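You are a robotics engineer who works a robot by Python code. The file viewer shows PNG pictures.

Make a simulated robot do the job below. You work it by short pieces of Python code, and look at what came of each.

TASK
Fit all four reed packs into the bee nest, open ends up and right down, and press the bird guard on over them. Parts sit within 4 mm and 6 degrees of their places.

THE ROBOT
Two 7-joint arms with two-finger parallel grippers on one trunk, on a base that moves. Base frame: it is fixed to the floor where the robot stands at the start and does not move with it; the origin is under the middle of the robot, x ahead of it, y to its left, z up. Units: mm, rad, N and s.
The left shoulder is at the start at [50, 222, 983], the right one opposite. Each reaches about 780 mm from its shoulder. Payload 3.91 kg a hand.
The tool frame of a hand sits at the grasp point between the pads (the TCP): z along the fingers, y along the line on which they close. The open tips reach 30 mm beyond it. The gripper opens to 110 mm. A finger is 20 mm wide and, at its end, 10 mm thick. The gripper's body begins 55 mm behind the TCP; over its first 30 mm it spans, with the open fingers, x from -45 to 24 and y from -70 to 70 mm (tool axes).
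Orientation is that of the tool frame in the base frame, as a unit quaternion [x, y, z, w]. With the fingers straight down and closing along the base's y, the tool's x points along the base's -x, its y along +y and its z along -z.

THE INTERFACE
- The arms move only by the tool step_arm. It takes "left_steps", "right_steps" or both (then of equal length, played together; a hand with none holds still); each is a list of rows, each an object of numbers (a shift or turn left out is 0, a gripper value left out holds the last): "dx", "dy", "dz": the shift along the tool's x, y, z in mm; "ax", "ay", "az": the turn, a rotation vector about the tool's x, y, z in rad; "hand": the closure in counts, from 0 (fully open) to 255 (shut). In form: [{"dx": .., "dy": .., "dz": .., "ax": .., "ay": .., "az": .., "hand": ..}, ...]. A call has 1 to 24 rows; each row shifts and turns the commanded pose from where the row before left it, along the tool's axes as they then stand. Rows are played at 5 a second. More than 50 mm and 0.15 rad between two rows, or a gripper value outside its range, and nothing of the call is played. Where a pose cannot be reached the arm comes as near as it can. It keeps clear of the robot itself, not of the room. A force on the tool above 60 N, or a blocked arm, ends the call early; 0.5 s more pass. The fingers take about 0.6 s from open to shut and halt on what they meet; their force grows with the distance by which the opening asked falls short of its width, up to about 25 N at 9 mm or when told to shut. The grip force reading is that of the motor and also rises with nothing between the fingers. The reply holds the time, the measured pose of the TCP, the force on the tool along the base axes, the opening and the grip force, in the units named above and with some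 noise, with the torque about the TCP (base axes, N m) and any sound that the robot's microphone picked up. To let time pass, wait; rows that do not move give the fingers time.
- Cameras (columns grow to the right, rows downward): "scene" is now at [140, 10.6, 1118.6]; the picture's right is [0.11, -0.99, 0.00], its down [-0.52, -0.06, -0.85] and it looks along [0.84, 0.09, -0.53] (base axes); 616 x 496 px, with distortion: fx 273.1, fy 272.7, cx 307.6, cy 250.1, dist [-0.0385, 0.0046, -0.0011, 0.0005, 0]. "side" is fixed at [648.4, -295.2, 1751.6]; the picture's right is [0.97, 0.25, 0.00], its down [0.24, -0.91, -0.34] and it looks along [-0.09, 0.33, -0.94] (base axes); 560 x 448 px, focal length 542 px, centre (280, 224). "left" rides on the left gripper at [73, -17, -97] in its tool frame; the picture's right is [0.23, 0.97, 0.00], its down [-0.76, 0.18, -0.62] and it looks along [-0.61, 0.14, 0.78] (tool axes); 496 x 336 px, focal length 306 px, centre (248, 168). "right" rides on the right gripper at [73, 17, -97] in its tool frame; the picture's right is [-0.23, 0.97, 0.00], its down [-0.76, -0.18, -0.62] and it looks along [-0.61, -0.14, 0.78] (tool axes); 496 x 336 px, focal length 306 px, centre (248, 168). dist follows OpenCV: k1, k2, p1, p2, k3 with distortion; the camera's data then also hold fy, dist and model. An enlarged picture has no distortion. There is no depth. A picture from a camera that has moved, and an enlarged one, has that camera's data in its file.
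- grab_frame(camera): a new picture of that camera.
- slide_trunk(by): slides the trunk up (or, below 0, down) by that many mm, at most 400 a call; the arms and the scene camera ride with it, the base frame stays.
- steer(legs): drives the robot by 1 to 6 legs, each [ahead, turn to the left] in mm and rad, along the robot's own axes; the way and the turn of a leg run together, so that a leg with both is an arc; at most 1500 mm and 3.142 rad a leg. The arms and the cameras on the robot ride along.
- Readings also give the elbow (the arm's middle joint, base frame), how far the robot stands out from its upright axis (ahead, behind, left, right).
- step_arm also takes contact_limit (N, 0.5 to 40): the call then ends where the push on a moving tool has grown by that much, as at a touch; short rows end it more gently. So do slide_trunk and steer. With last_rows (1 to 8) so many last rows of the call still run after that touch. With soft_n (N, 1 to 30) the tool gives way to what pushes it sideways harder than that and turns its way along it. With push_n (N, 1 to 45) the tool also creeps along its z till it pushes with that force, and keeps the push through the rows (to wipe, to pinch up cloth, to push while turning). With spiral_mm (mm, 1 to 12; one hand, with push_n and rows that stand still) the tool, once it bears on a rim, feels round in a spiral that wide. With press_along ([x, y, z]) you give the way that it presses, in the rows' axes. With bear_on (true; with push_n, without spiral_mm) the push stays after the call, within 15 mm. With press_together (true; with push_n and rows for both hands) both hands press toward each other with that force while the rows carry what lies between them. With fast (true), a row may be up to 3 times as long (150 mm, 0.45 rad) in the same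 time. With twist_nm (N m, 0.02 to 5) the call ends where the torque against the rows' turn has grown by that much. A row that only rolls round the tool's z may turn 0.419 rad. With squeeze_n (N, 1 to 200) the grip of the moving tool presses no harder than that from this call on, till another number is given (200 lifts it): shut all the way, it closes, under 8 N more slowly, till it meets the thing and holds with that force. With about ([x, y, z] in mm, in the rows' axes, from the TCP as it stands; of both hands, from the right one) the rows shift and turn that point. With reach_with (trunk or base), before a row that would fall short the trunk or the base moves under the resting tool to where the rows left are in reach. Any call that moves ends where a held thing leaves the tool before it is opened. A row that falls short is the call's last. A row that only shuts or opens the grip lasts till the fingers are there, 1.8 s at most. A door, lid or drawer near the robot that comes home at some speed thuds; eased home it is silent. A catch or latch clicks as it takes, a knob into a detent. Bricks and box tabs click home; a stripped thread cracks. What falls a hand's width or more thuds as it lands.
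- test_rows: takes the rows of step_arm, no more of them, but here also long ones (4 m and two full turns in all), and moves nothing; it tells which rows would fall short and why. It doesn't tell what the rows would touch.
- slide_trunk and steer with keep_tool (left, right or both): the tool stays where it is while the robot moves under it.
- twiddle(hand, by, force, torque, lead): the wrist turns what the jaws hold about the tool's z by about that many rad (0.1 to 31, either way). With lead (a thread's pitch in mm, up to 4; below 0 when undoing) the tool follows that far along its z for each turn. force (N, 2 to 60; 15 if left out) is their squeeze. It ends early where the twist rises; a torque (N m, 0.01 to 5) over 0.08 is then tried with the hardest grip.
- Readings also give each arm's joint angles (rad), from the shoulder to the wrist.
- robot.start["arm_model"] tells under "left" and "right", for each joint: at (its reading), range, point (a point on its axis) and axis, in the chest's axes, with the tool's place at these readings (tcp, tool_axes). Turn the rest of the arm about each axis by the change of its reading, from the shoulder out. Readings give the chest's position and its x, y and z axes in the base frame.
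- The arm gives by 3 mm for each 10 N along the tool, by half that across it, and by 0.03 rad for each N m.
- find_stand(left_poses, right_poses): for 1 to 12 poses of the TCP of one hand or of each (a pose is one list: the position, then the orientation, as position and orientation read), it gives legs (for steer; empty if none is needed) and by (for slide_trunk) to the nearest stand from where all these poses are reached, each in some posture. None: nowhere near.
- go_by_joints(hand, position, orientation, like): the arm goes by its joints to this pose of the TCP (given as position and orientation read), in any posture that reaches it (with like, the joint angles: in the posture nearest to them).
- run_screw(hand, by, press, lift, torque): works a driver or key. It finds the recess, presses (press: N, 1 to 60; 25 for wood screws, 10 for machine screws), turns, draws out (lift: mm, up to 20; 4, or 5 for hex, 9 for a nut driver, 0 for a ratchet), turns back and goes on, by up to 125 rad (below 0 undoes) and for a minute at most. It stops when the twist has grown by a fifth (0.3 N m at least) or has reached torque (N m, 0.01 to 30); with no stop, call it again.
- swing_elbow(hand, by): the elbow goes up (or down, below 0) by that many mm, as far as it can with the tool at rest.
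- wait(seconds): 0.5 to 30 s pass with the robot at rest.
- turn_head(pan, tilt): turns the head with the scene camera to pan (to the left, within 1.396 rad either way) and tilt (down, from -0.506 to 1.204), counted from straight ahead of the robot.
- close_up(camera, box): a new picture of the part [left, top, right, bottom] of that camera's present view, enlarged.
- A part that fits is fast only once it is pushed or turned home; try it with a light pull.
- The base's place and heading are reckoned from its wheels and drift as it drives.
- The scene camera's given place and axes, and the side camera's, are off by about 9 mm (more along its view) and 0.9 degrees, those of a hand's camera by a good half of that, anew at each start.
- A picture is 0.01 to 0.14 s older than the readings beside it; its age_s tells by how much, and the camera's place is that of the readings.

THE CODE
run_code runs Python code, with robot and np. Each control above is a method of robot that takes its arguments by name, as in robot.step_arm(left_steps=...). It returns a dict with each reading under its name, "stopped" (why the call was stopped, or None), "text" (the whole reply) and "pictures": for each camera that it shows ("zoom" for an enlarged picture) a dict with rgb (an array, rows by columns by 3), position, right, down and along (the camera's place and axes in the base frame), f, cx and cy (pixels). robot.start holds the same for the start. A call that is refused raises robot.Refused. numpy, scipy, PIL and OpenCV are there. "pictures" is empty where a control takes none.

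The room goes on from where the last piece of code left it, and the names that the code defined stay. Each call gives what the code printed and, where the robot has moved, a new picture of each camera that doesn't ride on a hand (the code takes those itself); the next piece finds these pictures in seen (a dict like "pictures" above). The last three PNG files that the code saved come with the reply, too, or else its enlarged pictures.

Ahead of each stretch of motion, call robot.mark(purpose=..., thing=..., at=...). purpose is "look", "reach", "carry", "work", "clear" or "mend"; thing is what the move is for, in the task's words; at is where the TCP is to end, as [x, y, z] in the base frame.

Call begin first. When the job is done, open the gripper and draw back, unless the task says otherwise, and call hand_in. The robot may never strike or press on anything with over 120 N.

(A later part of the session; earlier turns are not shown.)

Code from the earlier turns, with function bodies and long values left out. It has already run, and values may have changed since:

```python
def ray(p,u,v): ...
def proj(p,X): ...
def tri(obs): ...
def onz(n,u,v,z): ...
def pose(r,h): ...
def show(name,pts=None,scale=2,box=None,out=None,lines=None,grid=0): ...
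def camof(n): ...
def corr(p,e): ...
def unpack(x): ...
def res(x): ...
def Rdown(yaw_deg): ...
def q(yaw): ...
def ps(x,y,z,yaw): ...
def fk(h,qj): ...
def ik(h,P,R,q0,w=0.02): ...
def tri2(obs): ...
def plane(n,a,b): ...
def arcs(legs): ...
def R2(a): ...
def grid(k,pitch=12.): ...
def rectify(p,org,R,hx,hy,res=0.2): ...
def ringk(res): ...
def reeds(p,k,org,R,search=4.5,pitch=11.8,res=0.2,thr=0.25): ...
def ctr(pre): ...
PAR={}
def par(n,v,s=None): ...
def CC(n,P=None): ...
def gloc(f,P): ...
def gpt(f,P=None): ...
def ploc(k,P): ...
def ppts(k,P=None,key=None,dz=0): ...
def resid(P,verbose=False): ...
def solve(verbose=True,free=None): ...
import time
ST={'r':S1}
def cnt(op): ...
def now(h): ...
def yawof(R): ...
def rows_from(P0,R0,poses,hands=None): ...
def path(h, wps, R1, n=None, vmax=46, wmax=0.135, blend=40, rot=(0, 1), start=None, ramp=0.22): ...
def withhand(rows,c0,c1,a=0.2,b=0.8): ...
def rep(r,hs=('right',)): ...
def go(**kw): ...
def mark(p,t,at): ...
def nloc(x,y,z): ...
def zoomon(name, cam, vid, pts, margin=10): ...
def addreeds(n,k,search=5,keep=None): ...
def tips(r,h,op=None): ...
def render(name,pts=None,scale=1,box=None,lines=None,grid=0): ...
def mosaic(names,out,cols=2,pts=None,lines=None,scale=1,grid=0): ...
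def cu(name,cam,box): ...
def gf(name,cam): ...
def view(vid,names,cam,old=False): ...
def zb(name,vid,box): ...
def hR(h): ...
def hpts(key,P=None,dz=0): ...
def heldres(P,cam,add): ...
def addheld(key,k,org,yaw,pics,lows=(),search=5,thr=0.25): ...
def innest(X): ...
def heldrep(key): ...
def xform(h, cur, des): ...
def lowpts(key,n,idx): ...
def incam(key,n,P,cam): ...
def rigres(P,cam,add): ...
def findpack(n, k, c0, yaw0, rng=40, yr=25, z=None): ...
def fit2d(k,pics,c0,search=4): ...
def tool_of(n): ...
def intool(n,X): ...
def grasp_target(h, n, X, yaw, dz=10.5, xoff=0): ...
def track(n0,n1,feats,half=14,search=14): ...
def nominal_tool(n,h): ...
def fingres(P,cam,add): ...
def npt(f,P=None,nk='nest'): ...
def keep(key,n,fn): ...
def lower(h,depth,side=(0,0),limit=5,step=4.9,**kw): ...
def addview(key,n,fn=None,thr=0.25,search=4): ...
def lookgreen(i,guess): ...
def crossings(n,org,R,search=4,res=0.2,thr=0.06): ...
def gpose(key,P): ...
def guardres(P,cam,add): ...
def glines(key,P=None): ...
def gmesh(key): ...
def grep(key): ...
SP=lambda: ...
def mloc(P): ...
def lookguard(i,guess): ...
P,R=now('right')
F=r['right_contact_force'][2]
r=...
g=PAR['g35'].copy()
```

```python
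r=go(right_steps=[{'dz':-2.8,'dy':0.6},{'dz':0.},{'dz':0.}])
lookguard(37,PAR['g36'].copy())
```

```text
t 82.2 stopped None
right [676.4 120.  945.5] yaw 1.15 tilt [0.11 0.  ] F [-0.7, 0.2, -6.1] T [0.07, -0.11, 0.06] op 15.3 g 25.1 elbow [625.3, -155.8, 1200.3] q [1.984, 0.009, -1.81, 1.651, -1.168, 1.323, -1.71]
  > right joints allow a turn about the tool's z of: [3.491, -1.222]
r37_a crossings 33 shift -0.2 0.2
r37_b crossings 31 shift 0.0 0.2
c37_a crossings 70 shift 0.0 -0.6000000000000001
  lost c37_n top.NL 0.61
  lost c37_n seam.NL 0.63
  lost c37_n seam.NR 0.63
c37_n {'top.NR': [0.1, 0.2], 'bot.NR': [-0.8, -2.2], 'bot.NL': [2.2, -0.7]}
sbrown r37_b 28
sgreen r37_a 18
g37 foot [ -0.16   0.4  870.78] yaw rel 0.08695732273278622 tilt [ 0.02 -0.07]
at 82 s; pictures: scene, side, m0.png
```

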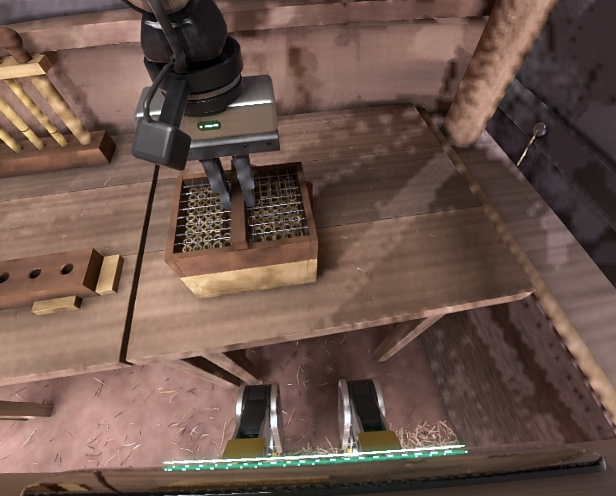

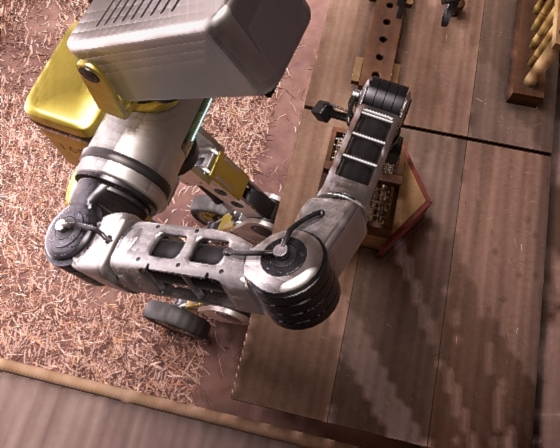

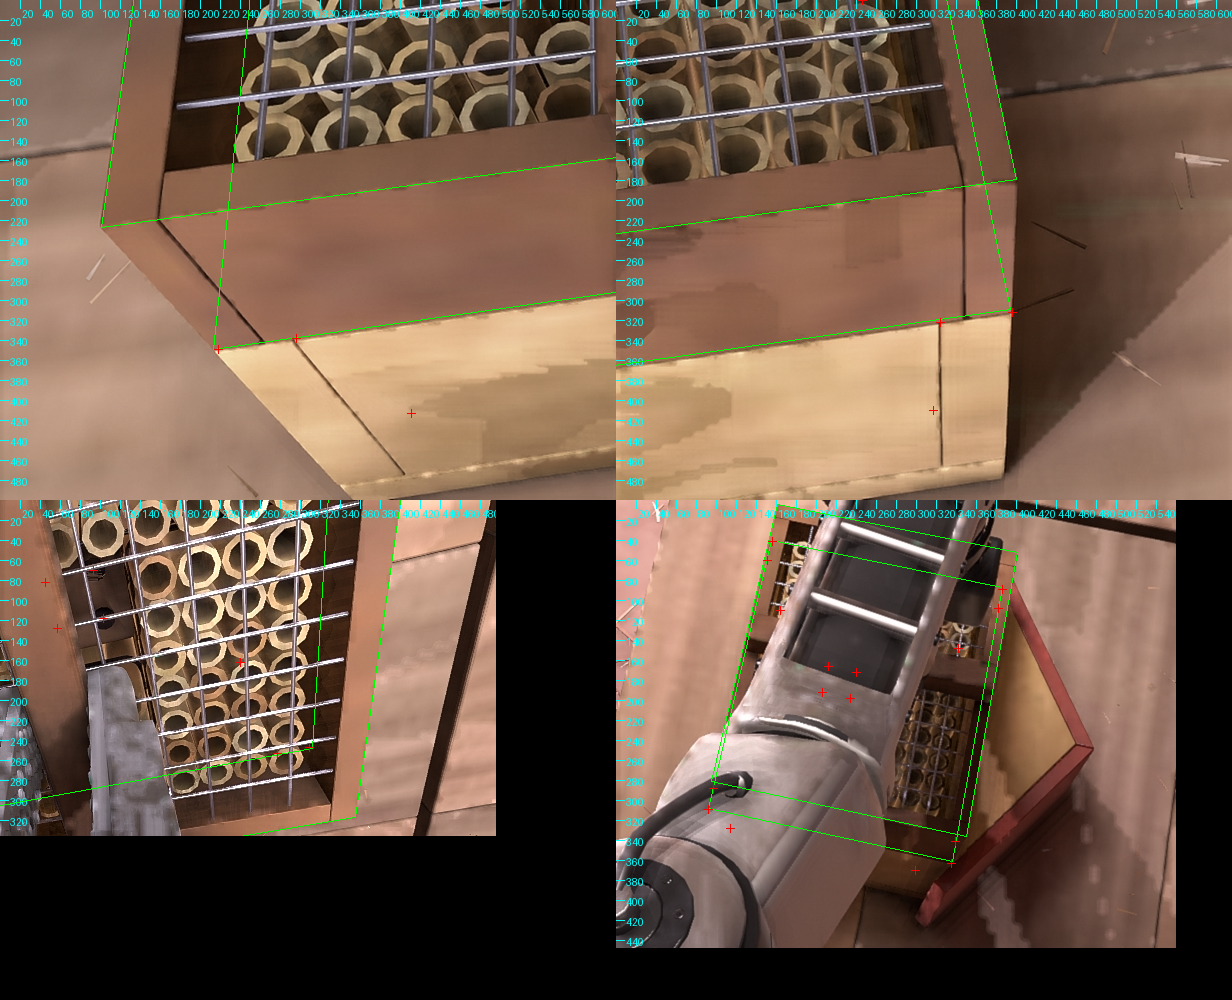

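```python
tgt=[660,-110,1040]
mark('clear','bird guard',tgt)
r=go(right_steps=[{'dz':2.},{'hand':cnt(45)}])
P,R=now('right')
rr=withhand(path('right',[[P[0],P[1],1025],tgt],R,blend=45,vmax=40),cnt(45),0,0.35,0.9)
t=robot.test_rows(right_steps=rr)['text'];print(len(rr),t)
if t.startswith('every'):
    r=go(right_steps=rr);time.sleep(0.5)
    gf('c38','scene');gf('s38','side');gf('l38','left');gf('r38','right')
    zb('c38_a','c38',[155,150,335,305]);zb('s38_n','s38',[300,125,440,265]);zb('l38_a','l38',[0,0,496,336])
    mosaic(['c38_a','s38_n'],'m0',scale=1.5)
    mosaic(['c38_a','s38_n'],'m1',pts=SP(),lines=glines('g37')[:1])
```

```text
t 82.9 stopped None
right [676.5 119.6 944.7] yaw 1.15 tilt [-0.11 -0.23] F [-1.1, 0.1, -1.0] T [0.01, 0.01, 0.01] op 45.2 g 0.1 elbow [625.7, -156.7, 1198.3] q [1.981, 0.005, -1.812, 1.642, -1.166, 1.328, -1.714]
  > right joints allow a turn about the tool's z of: [3.491, -1.222]
9 every row is in reach
t 85.1 stopped None
right [ 659.9 -109.8 1039.9] yaw 1.15 tilt [0.11 0.  ] F [-0.2, 0.0, -0.8] T [0.01, 0.02, -0.03] op 108.7 g 0.1 elbow [519.1, -364.7, 1204.3] q [2.155, 0.784, -1.733, 2.018, -1.093, 1.625, -2.037]
  > right joints allow a turn about the tool's z of: [5.411, -1.047]
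at 85 s; pictures: scene, side, m0.png, m1.png
```

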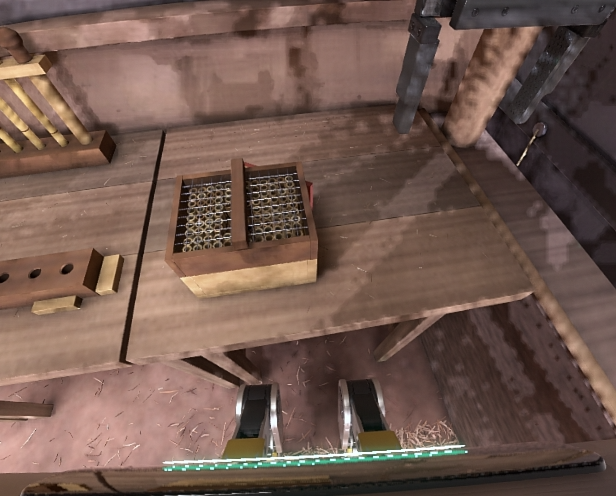

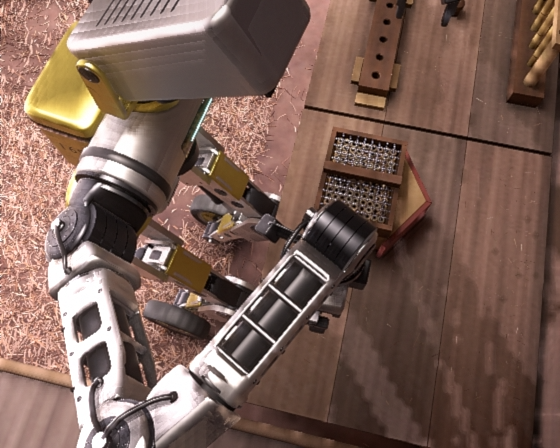

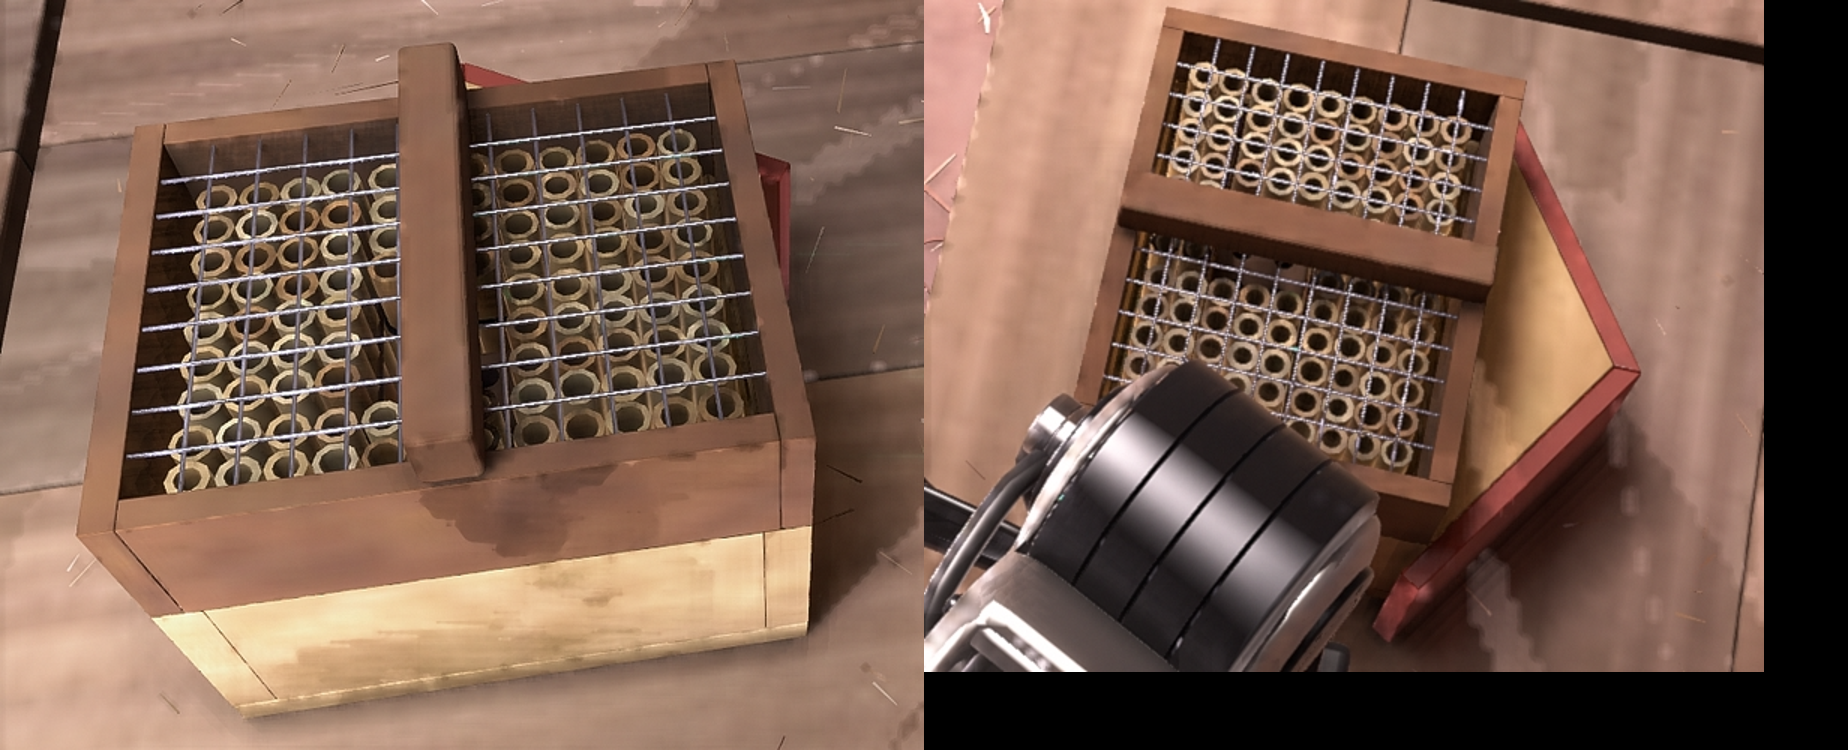

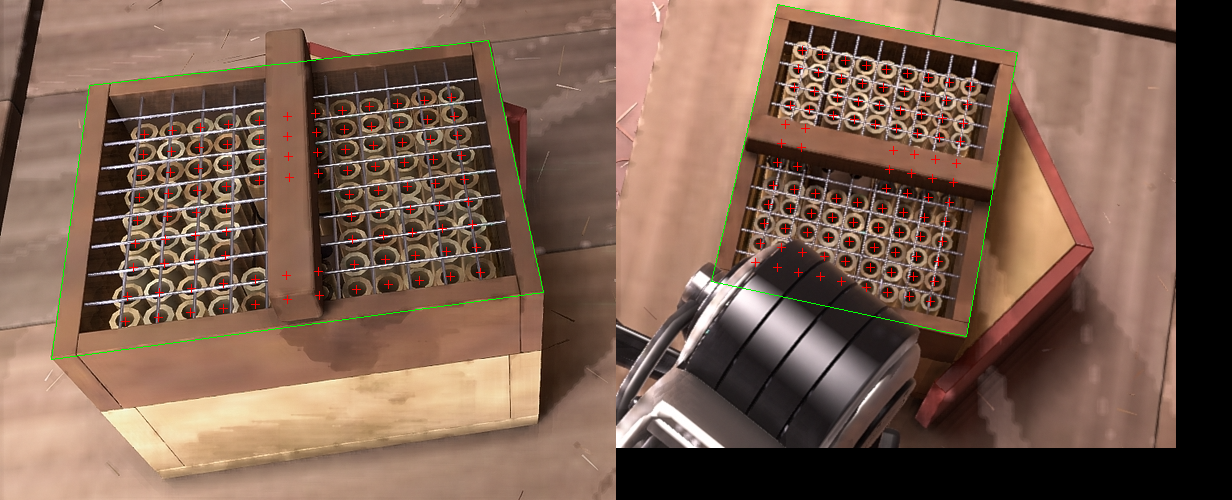

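Request:
hand_in()

```text
Handed in.
```

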